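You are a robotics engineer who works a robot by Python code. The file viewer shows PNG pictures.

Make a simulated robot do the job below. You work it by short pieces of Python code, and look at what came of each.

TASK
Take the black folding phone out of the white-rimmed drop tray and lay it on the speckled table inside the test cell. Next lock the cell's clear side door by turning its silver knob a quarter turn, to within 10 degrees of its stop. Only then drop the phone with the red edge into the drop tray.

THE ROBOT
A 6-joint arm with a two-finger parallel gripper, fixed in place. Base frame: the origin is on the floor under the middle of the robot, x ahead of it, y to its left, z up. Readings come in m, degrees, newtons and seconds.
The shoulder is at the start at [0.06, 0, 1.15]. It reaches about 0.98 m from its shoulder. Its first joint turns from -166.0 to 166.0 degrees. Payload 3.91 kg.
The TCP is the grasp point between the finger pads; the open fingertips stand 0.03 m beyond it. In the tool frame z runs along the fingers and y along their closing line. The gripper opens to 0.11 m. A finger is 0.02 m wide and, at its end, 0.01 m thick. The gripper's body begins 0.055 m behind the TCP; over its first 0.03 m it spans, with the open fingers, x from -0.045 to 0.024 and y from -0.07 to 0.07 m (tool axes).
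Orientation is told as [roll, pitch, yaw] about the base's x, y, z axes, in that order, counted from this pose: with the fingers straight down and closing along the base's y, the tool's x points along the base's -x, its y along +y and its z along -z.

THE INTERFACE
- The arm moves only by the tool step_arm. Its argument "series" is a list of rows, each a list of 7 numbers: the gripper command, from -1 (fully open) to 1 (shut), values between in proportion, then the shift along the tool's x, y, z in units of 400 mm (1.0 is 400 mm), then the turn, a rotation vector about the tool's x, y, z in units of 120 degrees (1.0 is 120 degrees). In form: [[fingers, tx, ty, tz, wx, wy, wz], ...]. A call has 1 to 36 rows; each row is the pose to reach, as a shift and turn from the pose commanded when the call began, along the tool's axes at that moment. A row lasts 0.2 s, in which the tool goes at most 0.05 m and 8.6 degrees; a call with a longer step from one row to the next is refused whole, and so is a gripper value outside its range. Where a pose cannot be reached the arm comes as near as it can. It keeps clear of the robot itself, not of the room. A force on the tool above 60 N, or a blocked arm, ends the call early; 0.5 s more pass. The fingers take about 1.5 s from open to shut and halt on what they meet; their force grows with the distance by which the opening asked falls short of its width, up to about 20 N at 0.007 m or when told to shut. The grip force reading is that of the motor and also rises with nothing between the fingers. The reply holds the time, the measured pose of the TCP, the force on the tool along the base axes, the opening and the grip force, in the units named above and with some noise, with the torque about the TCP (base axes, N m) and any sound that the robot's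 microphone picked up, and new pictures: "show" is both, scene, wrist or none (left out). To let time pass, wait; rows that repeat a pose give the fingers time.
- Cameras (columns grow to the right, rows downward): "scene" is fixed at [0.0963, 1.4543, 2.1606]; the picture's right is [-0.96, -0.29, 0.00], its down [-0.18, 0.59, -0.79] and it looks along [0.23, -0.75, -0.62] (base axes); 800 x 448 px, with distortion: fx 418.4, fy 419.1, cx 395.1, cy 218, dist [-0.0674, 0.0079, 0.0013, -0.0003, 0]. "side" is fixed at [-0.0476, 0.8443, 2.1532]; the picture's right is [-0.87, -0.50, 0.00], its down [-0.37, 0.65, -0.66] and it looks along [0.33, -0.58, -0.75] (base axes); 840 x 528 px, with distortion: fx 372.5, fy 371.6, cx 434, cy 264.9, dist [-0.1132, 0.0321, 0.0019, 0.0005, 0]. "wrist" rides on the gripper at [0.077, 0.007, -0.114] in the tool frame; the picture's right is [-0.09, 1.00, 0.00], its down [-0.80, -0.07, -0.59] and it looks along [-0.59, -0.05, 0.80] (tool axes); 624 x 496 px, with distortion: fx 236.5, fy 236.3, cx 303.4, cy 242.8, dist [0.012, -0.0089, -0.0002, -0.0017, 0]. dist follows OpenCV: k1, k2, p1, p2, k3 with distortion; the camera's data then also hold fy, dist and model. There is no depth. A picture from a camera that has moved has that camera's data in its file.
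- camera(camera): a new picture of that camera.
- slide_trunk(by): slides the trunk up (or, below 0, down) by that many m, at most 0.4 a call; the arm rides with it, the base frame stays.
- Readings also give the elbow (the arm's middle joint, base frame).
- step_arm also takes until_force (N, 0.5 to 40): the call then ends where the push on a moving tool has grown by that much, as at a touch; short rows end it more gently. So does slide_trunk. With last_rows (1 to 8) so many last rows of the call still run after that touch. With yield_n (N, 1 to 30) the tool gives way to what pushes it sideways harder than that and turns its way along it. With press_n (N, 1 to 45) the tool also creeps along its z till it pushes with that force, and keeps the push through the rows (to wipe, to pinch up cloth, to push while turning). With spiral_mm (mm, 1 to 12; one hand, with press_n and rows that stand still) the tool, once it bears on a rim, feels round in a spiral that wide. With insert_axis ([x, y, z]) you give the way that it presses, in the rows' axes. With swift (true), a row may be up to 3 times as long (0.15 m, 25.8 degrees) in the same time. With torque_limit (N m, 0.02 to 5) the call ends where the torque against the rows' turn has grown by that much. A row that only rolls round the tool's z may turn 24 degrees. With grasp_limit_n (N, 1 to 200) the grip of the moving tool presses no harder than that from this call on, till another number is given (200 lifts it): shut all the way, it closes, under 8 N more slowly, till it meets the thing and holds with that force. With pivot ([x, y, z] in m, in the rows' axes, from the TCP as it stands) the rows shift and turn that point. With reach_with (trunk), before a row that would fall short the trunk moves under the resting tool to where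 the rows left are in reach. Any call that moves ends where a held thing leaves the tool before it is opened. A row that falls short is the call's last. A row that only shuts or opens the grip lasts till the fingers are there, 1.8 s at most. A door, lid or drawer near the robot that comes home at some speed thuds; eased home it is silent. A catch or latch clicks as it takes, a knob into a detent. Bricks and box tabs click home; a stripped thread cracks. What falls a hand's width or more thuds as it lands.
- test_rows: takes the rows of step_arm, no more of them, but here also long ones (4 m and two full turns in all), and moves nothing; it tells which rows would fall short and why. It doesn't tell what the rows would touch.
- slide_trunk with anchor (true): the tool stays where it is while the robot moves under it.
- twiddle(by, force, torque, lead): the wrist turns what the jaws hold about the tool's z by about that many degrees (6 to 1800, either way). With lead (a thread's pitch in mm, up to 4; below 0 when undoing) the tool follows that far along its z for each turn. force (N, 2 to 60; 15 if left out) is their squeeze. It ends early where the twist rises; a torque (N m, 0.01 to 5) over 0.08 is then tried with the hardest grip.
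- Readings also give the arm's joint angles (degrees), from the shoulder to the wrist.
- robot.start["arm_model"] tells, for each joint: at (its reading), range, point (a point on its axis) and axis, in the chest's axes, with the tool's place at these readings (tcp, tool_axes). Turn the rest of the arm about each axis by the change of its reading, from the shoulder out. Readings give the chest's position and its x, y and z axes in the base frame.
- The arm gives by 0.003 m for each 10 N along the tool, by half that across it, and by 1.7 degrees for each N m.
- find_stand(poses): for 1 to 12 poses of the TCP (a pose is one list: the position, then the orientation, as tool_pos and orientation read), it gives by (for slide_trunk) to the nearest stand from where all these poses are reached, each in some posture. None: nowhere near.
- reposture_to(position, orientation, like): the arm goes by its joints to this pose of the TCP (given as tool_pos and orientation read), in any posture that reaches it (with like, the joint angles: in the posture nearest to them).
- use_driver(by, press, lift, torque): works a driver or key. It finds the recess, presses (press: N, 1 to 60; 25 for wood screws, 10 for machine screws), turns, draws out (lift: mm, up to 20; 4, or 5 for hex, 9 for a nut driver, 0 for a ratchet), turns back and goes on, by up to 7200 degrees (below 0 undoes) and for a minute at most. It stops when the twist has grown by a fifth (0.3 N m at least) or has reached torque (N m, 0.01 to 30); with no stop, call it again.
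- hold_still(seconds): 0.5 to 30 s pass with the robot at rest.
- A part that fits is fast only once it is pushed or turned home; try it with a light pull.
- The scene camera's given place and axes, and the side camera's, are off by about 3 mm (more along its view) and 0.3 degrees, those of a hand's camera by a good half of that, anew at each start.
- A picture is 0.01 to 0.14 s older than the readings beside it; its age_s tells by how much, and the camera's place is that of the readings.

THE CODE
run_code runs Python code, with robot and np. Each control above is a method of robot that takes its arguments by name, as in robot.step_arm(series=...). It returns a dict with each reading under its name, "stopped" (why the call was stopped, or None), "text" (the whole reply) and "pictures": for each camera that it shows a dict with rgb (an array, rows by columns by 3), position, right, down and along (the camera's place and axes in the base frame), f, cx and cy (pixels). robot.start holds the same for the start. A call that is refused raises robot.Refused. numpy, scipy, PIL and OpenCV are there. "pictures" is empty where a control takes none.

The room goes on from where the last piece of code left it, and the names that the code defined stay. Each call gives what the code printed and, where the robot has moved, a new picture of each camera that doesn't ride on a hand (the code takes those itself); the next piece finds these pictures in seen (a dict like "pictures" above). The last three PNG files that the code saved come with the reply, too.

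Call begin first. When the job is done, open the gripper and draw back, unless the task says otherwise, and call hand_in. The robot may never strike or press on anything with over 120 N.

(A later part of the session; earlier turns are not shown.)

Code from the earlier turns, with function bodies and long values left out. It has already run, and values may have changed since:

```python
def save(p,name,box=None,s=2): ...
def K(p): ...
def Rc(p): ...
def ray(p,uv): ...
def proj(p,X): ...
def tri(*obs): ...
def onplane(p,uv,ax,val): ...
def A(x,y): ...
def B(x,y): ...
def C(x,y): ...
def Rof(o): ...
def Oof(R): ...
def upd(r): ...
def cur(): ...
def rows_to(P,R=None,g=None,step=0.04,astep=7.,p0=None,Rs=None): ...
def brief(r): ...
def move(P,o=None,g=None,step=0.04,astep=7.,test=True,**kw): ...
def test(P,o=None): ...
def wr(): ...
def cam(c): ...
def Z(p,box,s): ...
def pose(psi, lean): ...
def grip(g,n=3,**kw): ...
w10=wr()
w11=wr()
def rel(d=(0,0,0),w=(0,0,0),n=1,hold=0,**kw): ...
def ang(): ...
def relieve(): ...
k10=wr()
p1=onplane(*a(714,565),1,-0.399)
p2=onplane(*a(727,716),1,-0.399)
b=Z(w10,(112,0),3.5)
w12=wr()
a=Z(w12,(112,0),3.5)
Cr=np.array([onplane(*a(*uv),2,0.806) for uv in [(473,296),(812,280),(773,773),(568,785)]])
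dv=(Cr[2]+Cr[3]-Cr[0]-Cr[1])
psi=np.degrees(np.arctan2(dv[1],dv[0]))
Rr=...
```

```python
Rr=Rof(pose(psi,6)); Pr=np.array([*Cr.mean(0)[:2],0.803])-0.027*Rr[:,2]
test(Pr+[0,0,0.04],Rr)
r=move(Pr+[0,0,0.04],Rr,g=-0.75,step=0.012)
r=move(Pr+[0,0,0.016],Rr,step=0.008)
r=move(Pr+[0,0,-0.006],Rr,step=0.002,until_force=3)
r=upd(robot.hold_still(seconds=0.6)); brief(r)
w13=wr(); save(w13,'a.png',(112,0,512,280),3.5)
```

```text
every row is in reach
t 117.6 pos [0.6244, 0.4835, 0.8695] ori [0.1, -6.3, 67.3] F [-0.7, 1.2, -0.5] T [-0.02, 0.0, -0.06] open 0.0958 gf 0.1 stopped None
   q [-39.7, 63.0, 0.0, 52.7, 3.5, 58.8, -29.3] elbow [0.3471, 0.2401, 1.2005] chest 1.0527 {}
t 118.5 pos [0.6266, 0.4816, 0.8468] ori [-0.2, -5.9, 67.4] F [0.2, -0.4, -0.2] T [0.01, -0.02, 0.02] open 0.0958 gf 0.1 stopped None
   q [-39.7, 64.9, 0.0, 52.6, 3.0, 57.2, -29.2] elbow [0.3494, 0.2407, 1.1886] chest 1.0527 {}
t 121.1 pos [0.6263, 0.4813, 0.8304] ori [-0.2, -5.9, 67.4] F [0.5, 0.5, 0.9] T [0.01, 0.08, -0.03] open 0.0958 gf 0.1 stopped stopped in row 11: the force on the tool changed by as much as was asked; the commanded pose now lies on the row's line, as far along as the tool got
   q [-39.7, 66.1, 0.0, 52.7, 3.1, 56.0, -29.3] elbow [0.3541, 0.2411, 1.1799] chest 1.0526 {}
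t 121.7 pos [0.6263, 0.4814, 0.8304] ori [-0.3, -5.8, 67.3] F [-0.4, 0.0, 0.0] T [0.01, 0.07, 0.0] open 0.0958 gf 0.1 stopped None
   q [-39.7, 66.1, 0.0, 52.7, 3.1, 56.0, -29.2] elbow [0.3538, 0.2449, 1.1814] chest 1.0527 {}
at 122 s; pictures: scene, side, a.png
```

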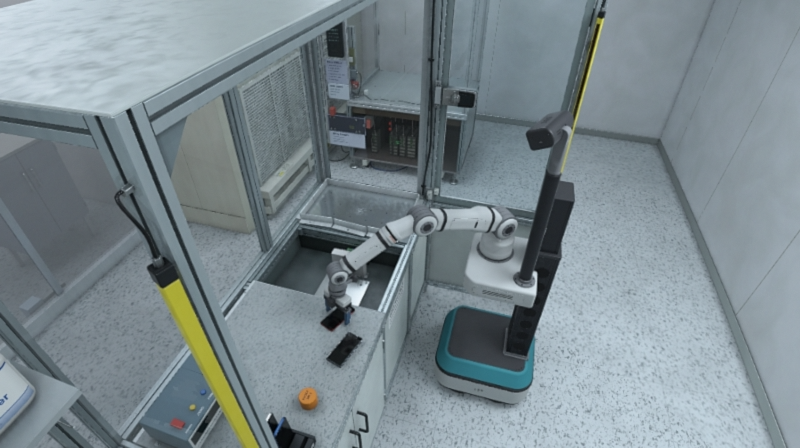

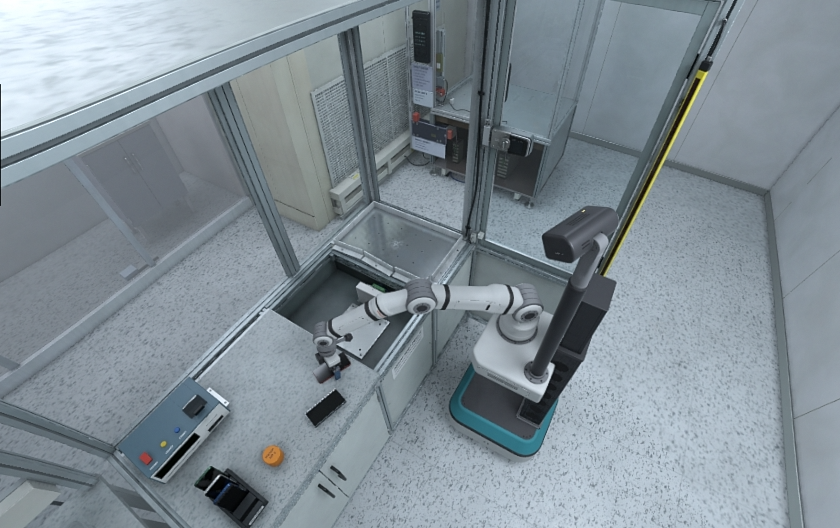

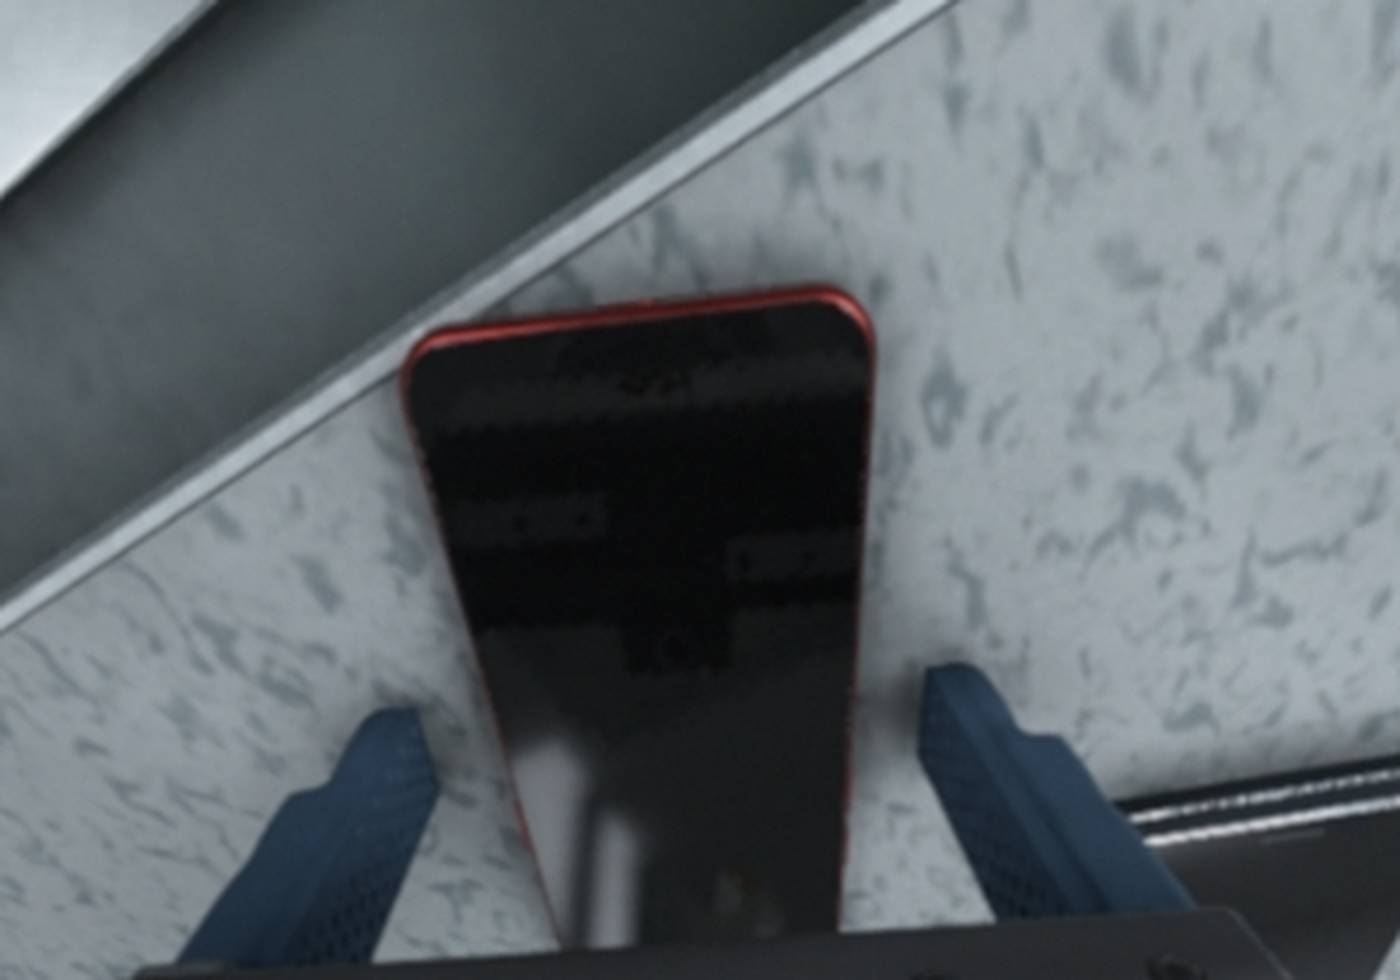

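```python
r=rel((0,0,-0.0007),n=1,hold=1)
r=upd(robot.step_arm(series=[[g,0,0,0,0,0,0] for g in np.linspace(-0.75,-0.05,10)[1:]])); brief(r)
r=grip(1.0)
p,R=cur()
r=move(p+[0,0,0.02],Rr,step=0.004)
r=upd(robot.hold_still(seconds=1)); brief(r)
w14=wr(); save(w14,'a.png',(112,0,512,280),3.5)
```

```text
t 122.1 pos [0.6254, 0.4819, 0.8326] ori [-0.3, -5.8, 67.3] F [0.5, -0.4, 0.4] T [-0.01, -0.01, 0.0] open 0.0958 gf 0.1 stopped None
   q [-39.7, 66.0, 0.0, 52.7, 3.1, 56.0, -29.2] elbow [0.356, 0.2435, 1.1803] chest 1.0527 {}
t 125.7 pos [0.6248, 0.4815, 0.8326] ori [-0.1, -5.8, 67.4] F [0.4, -0.7, 0.6] T [0.02, 0.0, 0.01] open 0.0678 gf 19.8 stopped None
   q [-39.8, 65.9, 0.0, 52.7, 3.1, 56.2, -29.2] elbow [0.3548, 0.2399, 1.1806] chest 1.0527 {}
t 126.4 pos [0.6248, 0.4815, 0.8323] ori [-0.1, -5.7, 67.4] F [0.7, 0.6, 0.6] T [-0.03, -0.03, -0.01] open 0.0678 gf 19.2 stopped None
   q [-39.8, 66.0, 0.0, 52.7, 3.1, 56.2, -29.2] elbow [0.3548, 0.2399, 1.1806] chest 1.0527 {}
t 128.1 pos [0.626, 0.4813, 0.8524] ori [0.2, -6.1, 67.3] F [0.7, -0.3, -1.0] T [0.02, 0.02, 0.02] open 0.0678 gf 19.7 stopped None
   q [-39.6, 64.3, 0.0, 52.9, 3.6, 57.5, -29.6] elbow [0.3503, 0.2404, 1.1937] chest 1.0527 {}
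t 129.1 pos [0.6259, 0.4813, 0.8522] ori [0.2, -6.1, 67.3] F [0.7, 0.4, -1.0] T [-0.01, -0.02, -0.03] open 0.0678 gf 20.0 stopped None
   q [-39.6, 64.3, 0.0, 52.9, 3.6, 57.5, -29.6] elbow [0.3483, 0.2422, 1.1893] chest 1.0527 {}
at 129 s; pictures: scene, side, a.png
```

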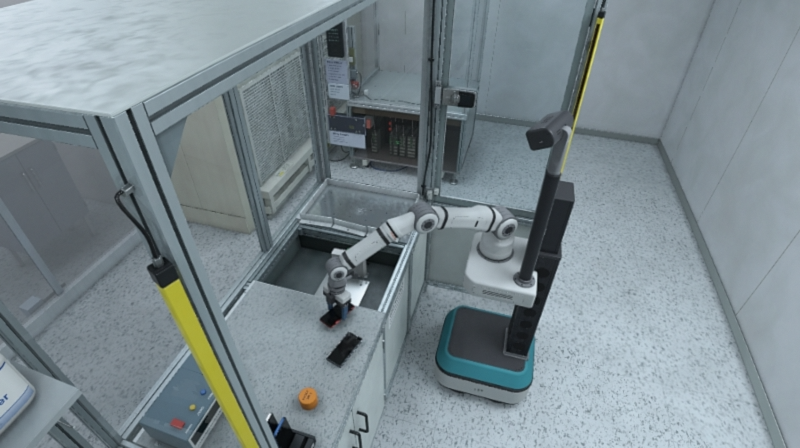

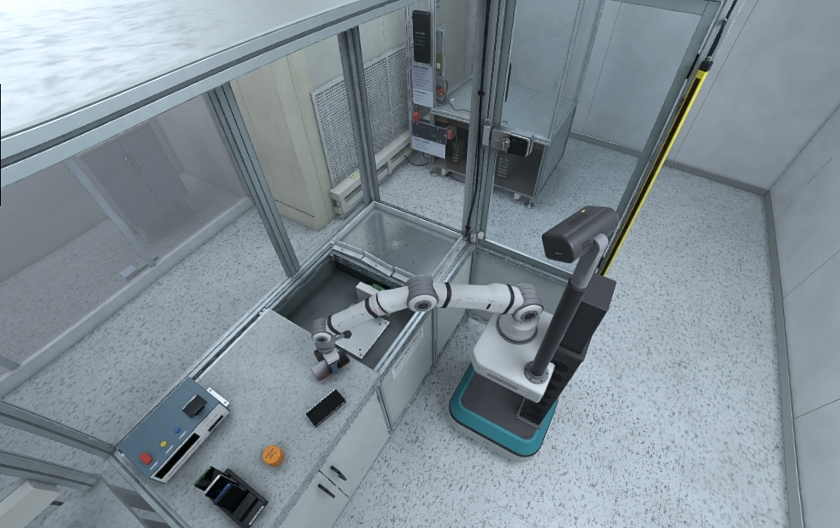

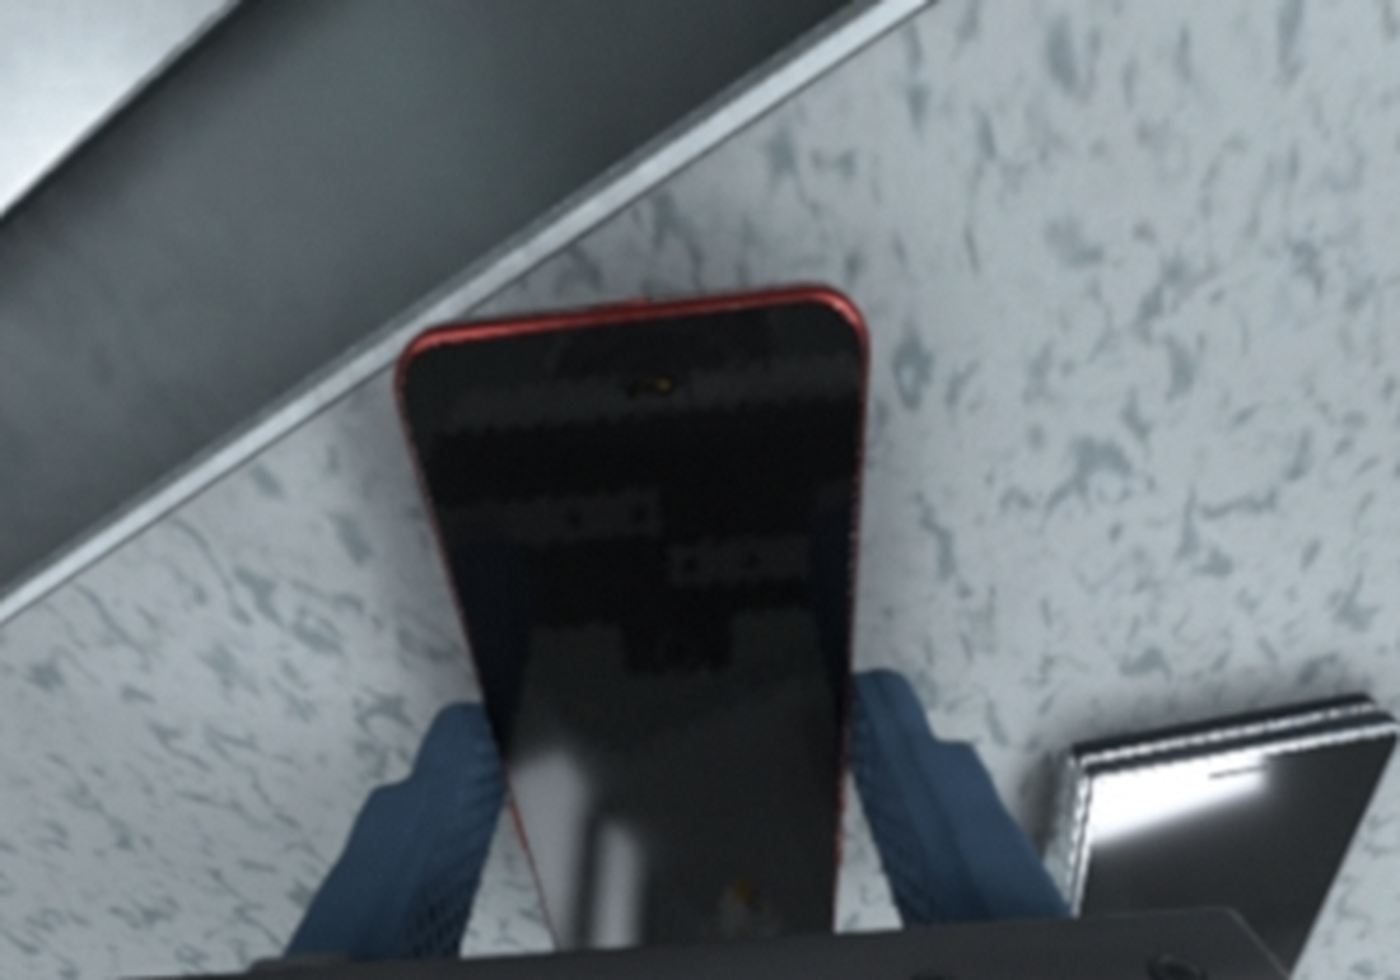

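```python
r=move([0.60,0.45,0.93],Rr,step=0.012)
Rm=Rof(pose(40,6)); Rd=Rof(pose(5,6))
test([0.66,0.09,0.94],Rm)
r=move([0.66,0.09,0.94],Rm,step=0.018)
test([0.73,-0.27,0.925],Rd)
r=move([0.73,-0.27,0.925],Rd,step=0.018)
w15=wr(); save(w15,'a.png',(0,0,624,300),2.5)
```

```text
t 131.3 pos [0.5985, 0.4504, 0.9294] ori [0.3, -6.1, 67.8] F [0.0, 1.1, -2.3] T [0.0, 0.03, 0.02] open 0.0678 gf 19.8 stopped None
   q [-39.0, 51.7, 0.0, 65.7, 3.7, 57.4, -30.7] elbow [0.3225, 0.21, 1.27] chest 1.0526 {}
every row is in reach
t 135.9 pos [0.6602, 0.0904, 0.9413] ori [-0.4, -5.9, 39.9] F [0.1, 0.1, -2.7] T [0.0, 0.03, -0.02] open 0.0678 gf 19.8 stopped None
   q [-7.5, 37.5, 0.0, 91.0, 4.1, 46.3, -35.2] elbow [0.3293, 0.035, 1.3464] chest 1.0527 {}
every row is in reach
t 140.6 pos [0.7297, -0.2712, 0.9237] ori [0.4, -6.1, 5.1] F [0.0, -0.1, -1.2] T [0.01, 0.03, -0.03] open 0.0678 gf 20.0 stopped None
   q [22.9, 55.6, 0.0, 59.0, 3.6, 60.1, -29.6] elbow [0.3839, -0.1385, 1.2487] chest 1.0527 {}
at 141 s; pictures: scene, side, a.png
```

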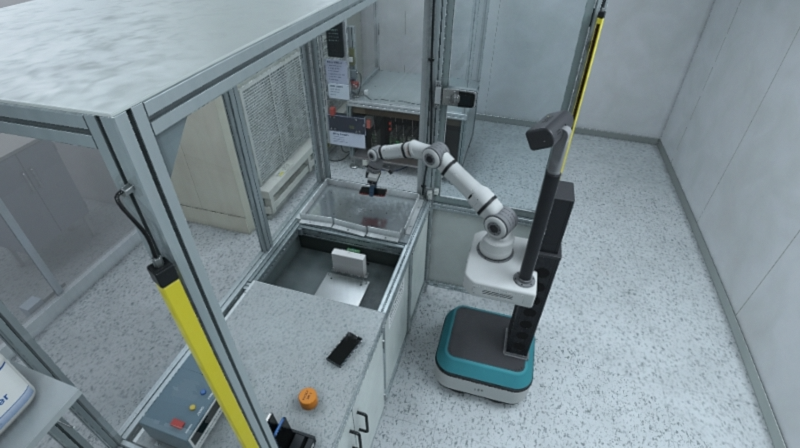

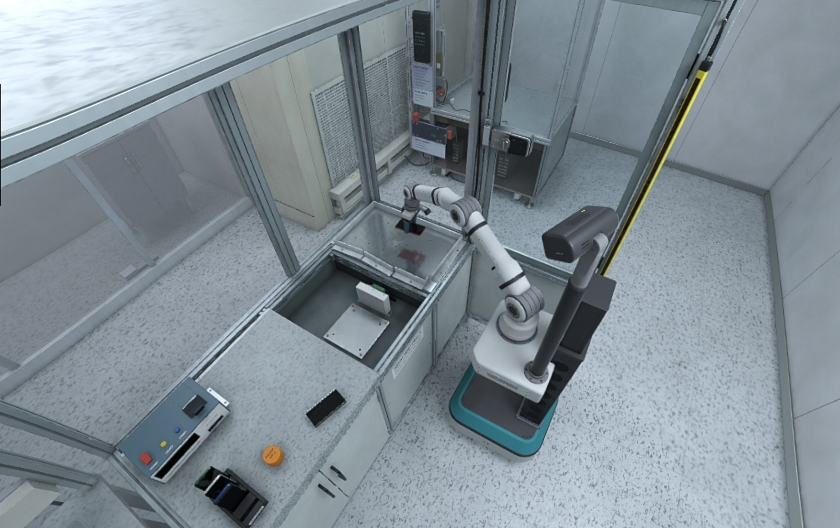

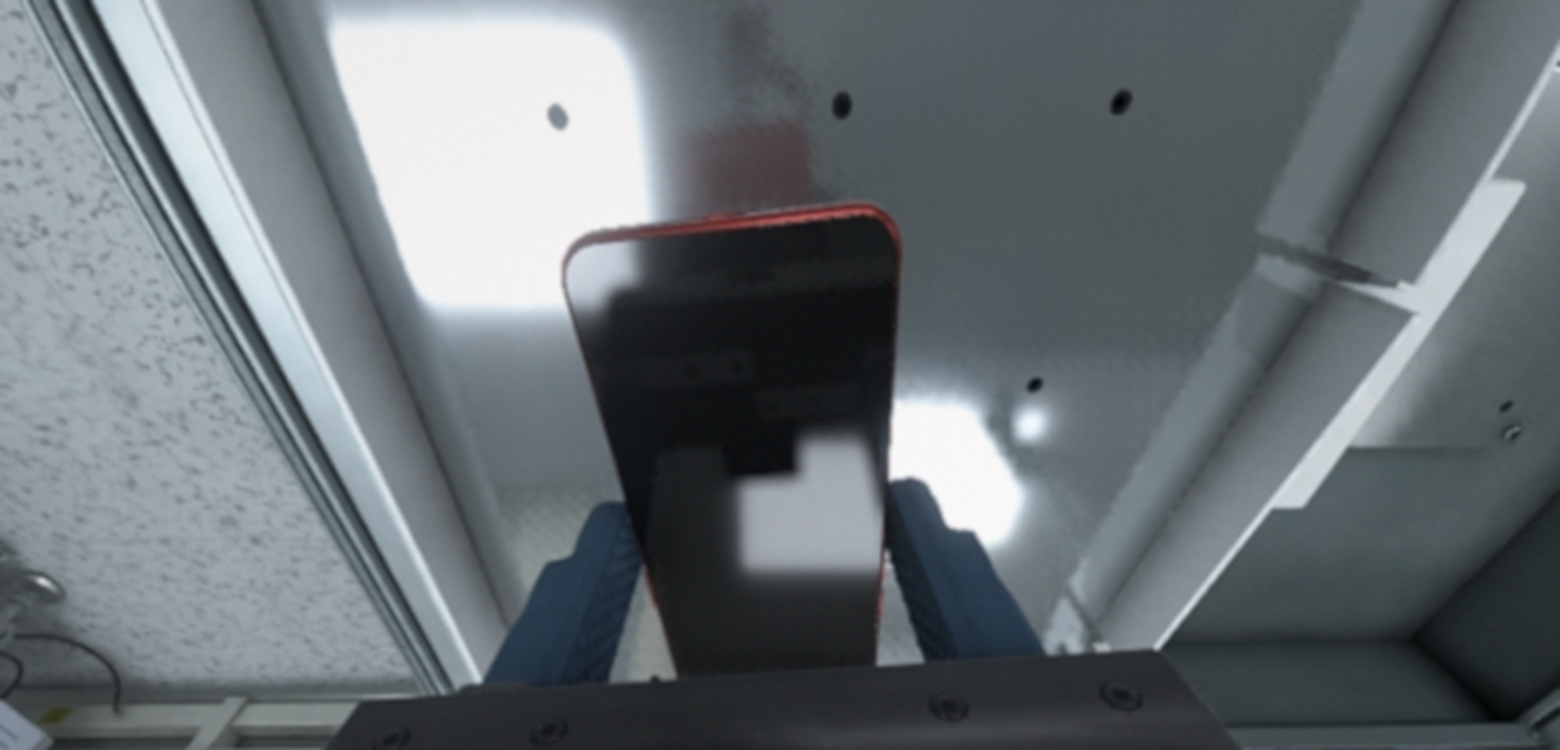

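```python
r=move([0.73,-0.26,0.92],Rd,step=0.005)
r=grip(-1.0,n=4); print(r['text'])
r=upd(robot.hold_still(seconds=1.5)); brief(r)
w16=wr(); save(w16,'a.png',(0,0,624,300),2.5)
```

```text
t 141.8 pos [0.7292, -0.2597, 0.9193] ori [-0.3, -6.3, 5.2] F [-0.8, 0.2, -1.9] T [0.02, -0.03, -0.02] open 0.0678 gf 19.8 stopped None
   q [21.9, 54.9, 0.0, 60.9, 3.0, 58.5, -28.4] elbow [0.3809, -0.1281, 1.2499] chest 1.0527 {}
t 143.3 pos [0.7291, -0.2595, 0.9195] ori [-0.3, -6.3, 5.2] F [-0.5, -0.3, -0.1] T [0.02, 0.03, 0.0] open 0.1098 gf 0.0 stopped None
   q [21.9, 55.0, 0.0, 60.9, 3.0, 58.5, -28.4] elbow [0.3809, -0.1281, 1.2499] chest 1.0527 {'heard': 'thud'}
t: 143.3
tool_pos: [0.7291, -0.2595, 0.9195]
orientation: [-0.3, -6.3, 5.2]
ft_force: [-0.5, -0.3, -0.1]
mean force: [-0.1, 0.11, -0.19]
torque: [0.02, 0.03, 0.0]
opening: 0.1098
grip_force: 0.0
joint angles: [21.9, 55.0, 0.0, 60.9, 3.0, 58.5, -28.4]
elbow: [0.3809, -0.1281, 1.2499]
joints allow a turn about the tool's z of: [200.0, -140.0]
trunk travel left (down, up): [-0.477, 0.133]
chest position: [0.0005, -0.0009, 1.0527]
chest axes: [[1.0, 0.0, -0.0002], [0.0, 1.0, 0.0], [0.0002, 0.0, 1.0]]
heard: thud
t 144.8 pos [0.7291, -0.2595, 0.9196] ori [-0.3, -6.3, 5.2] F [-0.1, 0.2, 0.1] T [0.01, 0.02, 0.0] open 0.1098 gf 0.1 stopped None
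   q [21.9, 55.0, 0.0, 60.9, 3.0, 58.5, -28.4] elbow [0.3809, -0.1281, 1.2499] chest 1.0527 {}
at 145 s; pictures: scene, side, a.png
```

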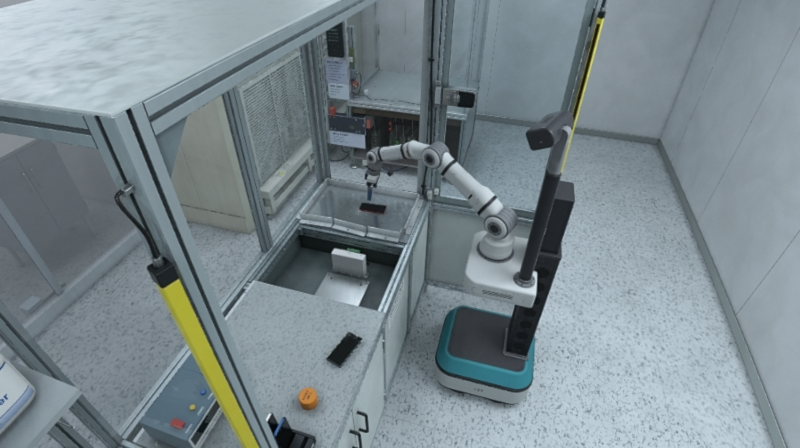

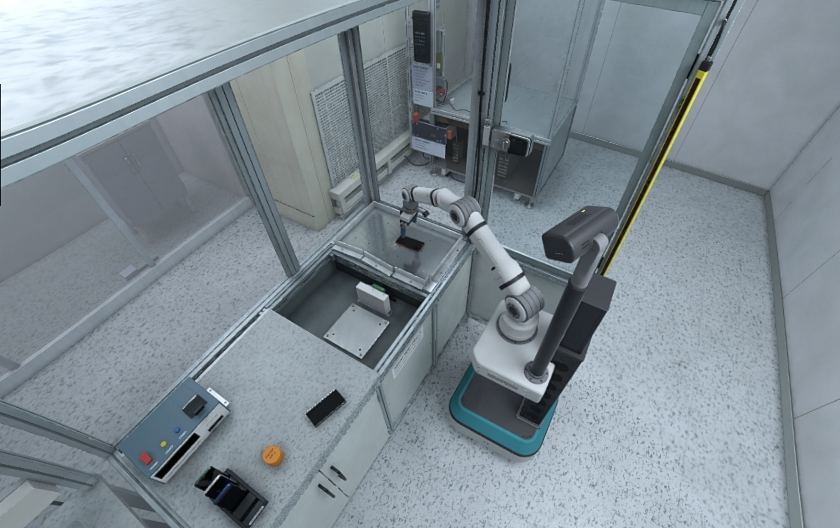

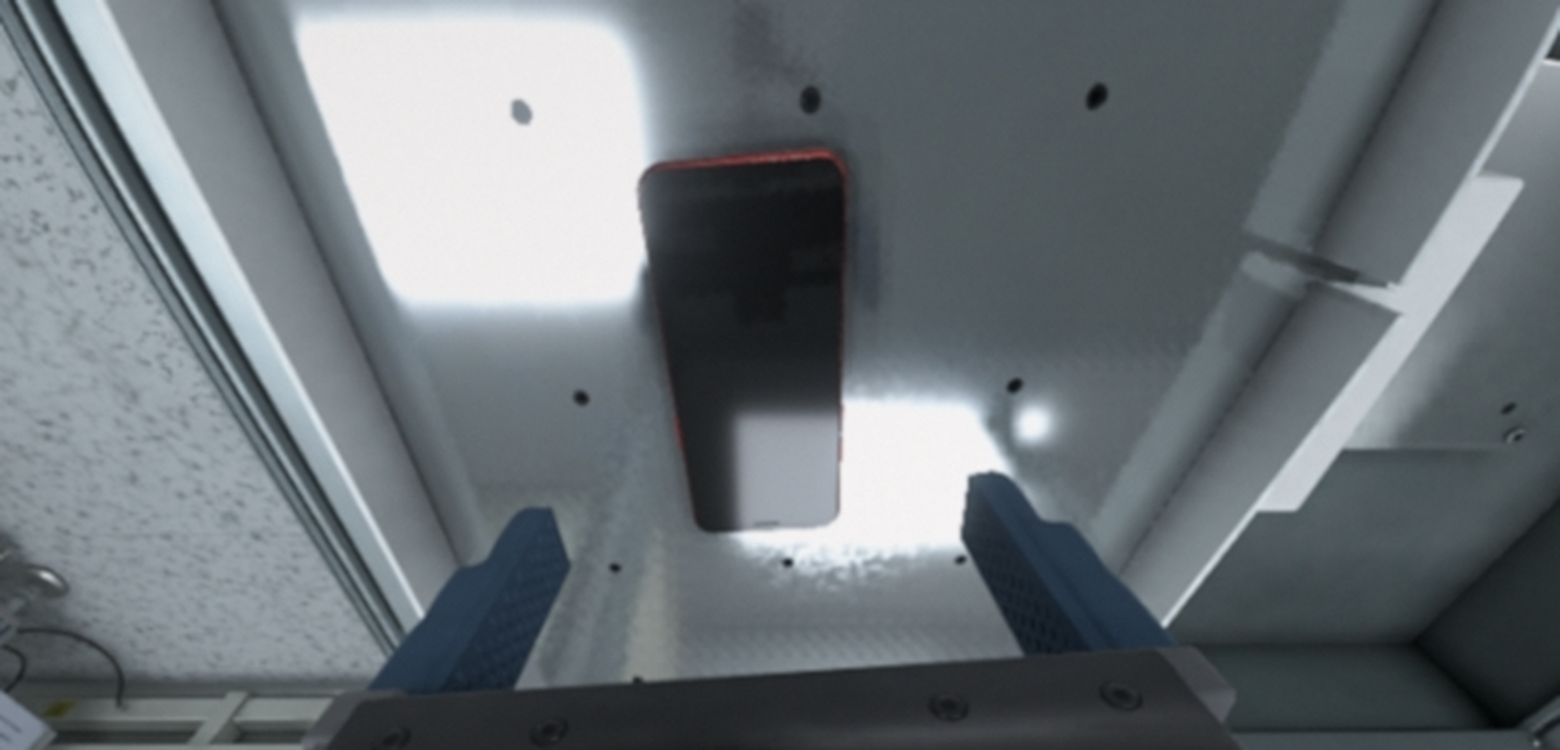

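```python
r=move([0.50,-0.08,1.18],[0,0,0],step=0.035)
r=move([0.40,-0.24,1.37],[-90,90,0],step=0.03,astep=6)
kf=wr(); save(kf,'a.png',(200,20,460,200),4)
r=move([0.42,0.03,1.33],[0,0,0],step=0.03,astep=6)
wf=wr(); save(wf,'b.png',(0,0,624,300),2.5)
```

```text
t 148.2 pos [0.5035, -0.0798, 1.1803] ori [-0.1, -0.1, -0.2] F [0.0, -0.6, -0.5] T [0.0, -0.02, -0.03] open 0.1098 gf 0.1 stopped None
   q [10.2, 6.5, 0.0, 98.5, 0.0, 75.1, -10.0] elbow [0.1432, -0.0149, 1.4464] chest 1.0527 {}
t 152.9 pos [0.3993, -0.2399, 1.3703] ori [93.5, 89.4, -176.4] F [0.1, 0.1, 0.2] T [-0.03, 0.01, 0.02] open 0.1098 gf 0.1 stopped None
   q [5.9, -8.4, 0.0, 117.1, -91.9, 84.5, -71.7] elbow [0.037, 0.0016, 1.4541] chest 1.0527 {}
t 157.6 pos [0.4218, 0.0302, 1.3323] ori [0.1, -0.2, -0.2] F [0.6, -0.5, 0.1] T [-0.01, 0.01, 0.01] open 0.1098 gf 0.1 stopped None
   q [-4.8, -5.3, 0.0, 88.2, 0.1, 97.0, 5.2] elbow [0.0589, 0.001, 1.4552] chest 1.0527 {}
at 158 s; pictures: scene, side, a.png, b.png
```

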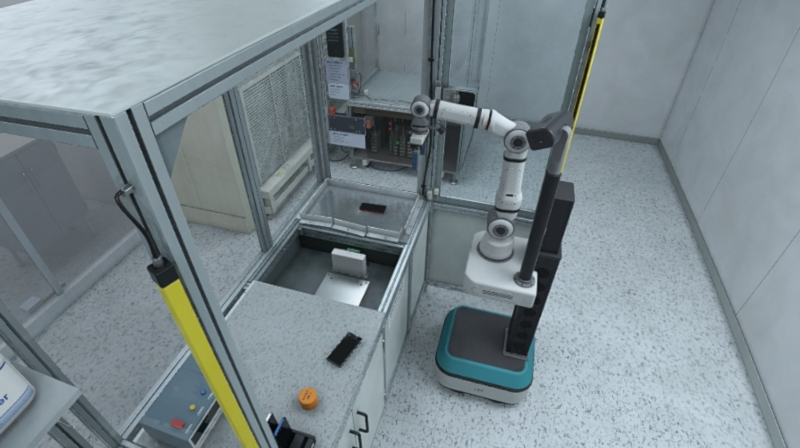

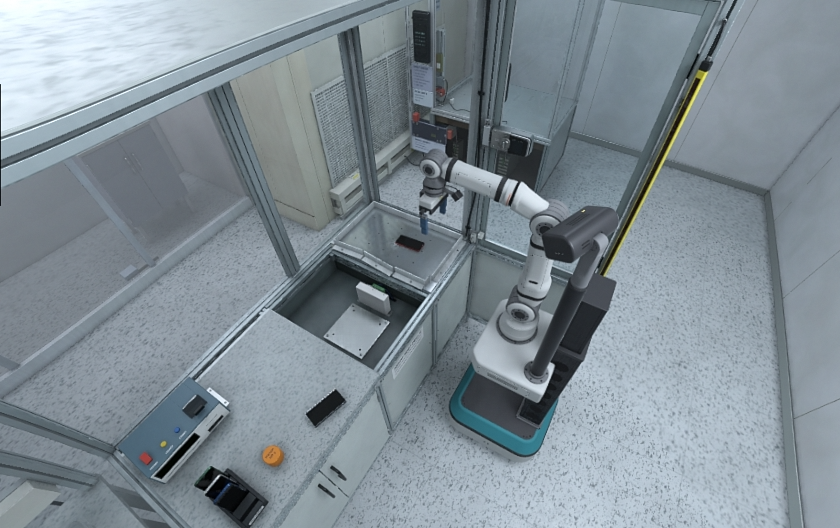

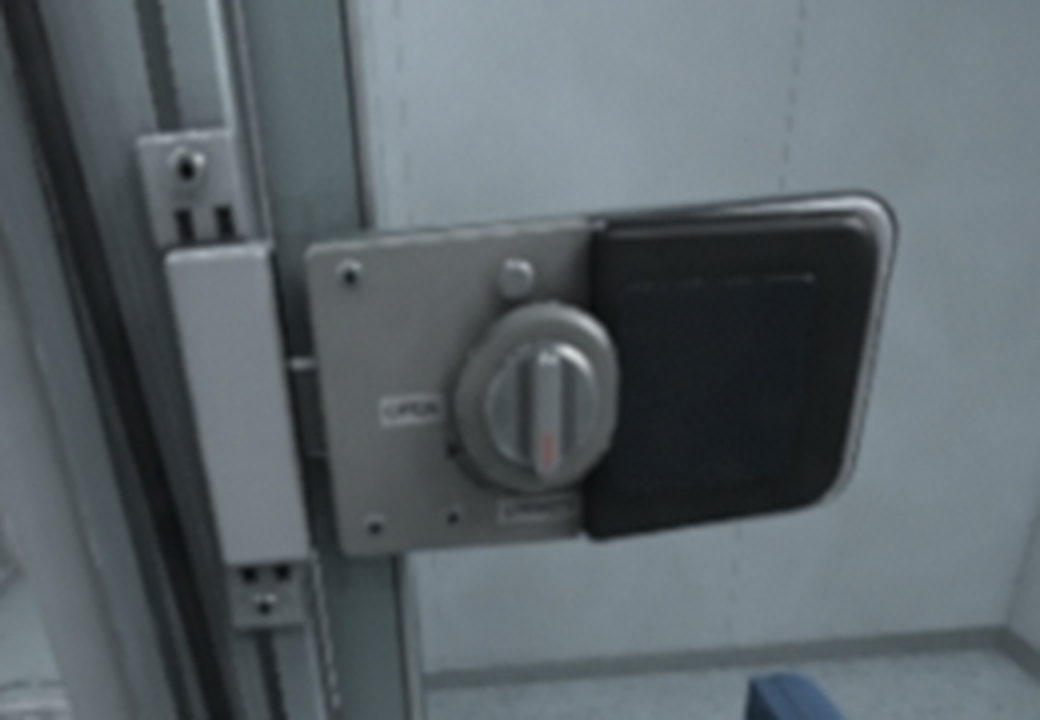

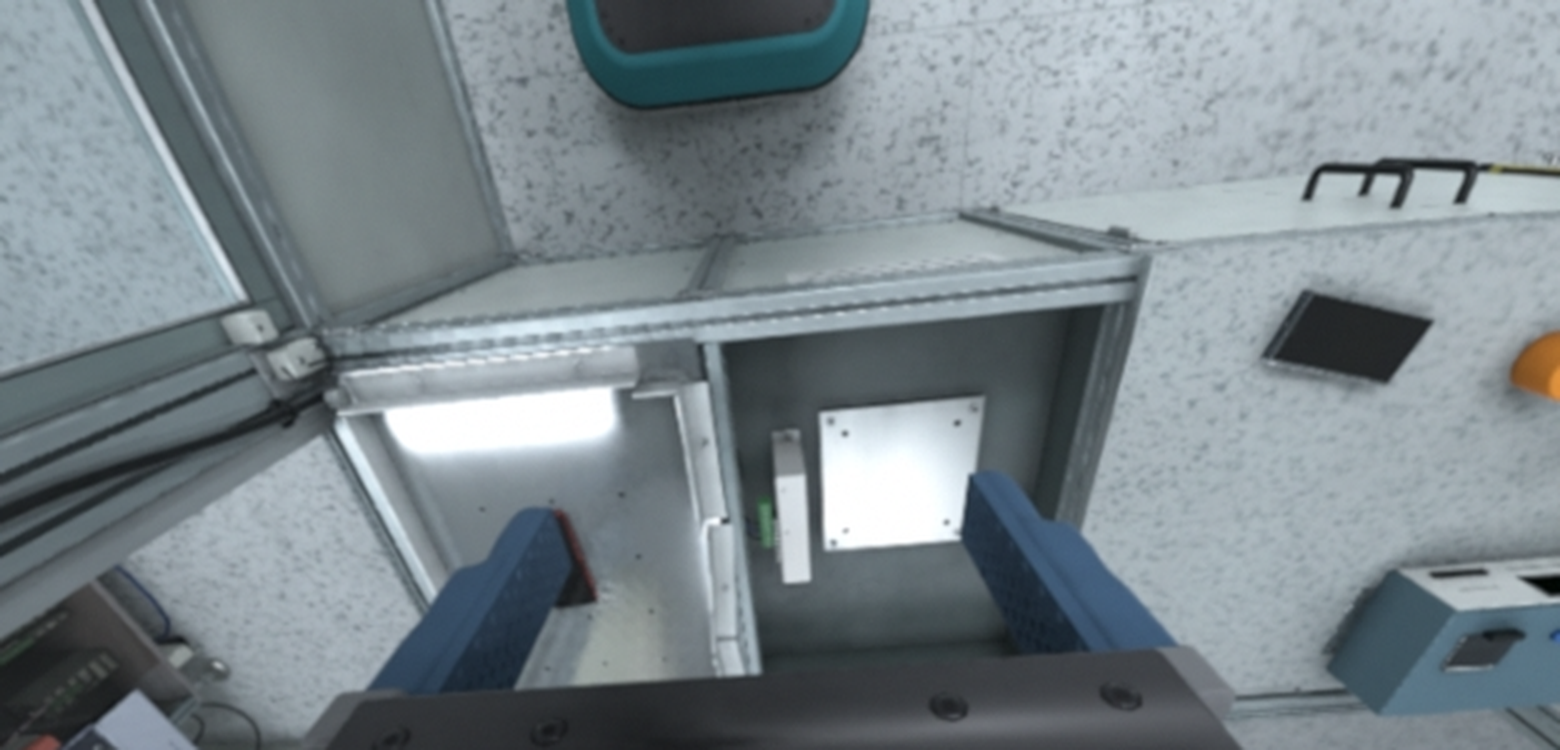

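Request:
hand_in()

```text
Handed in.
```

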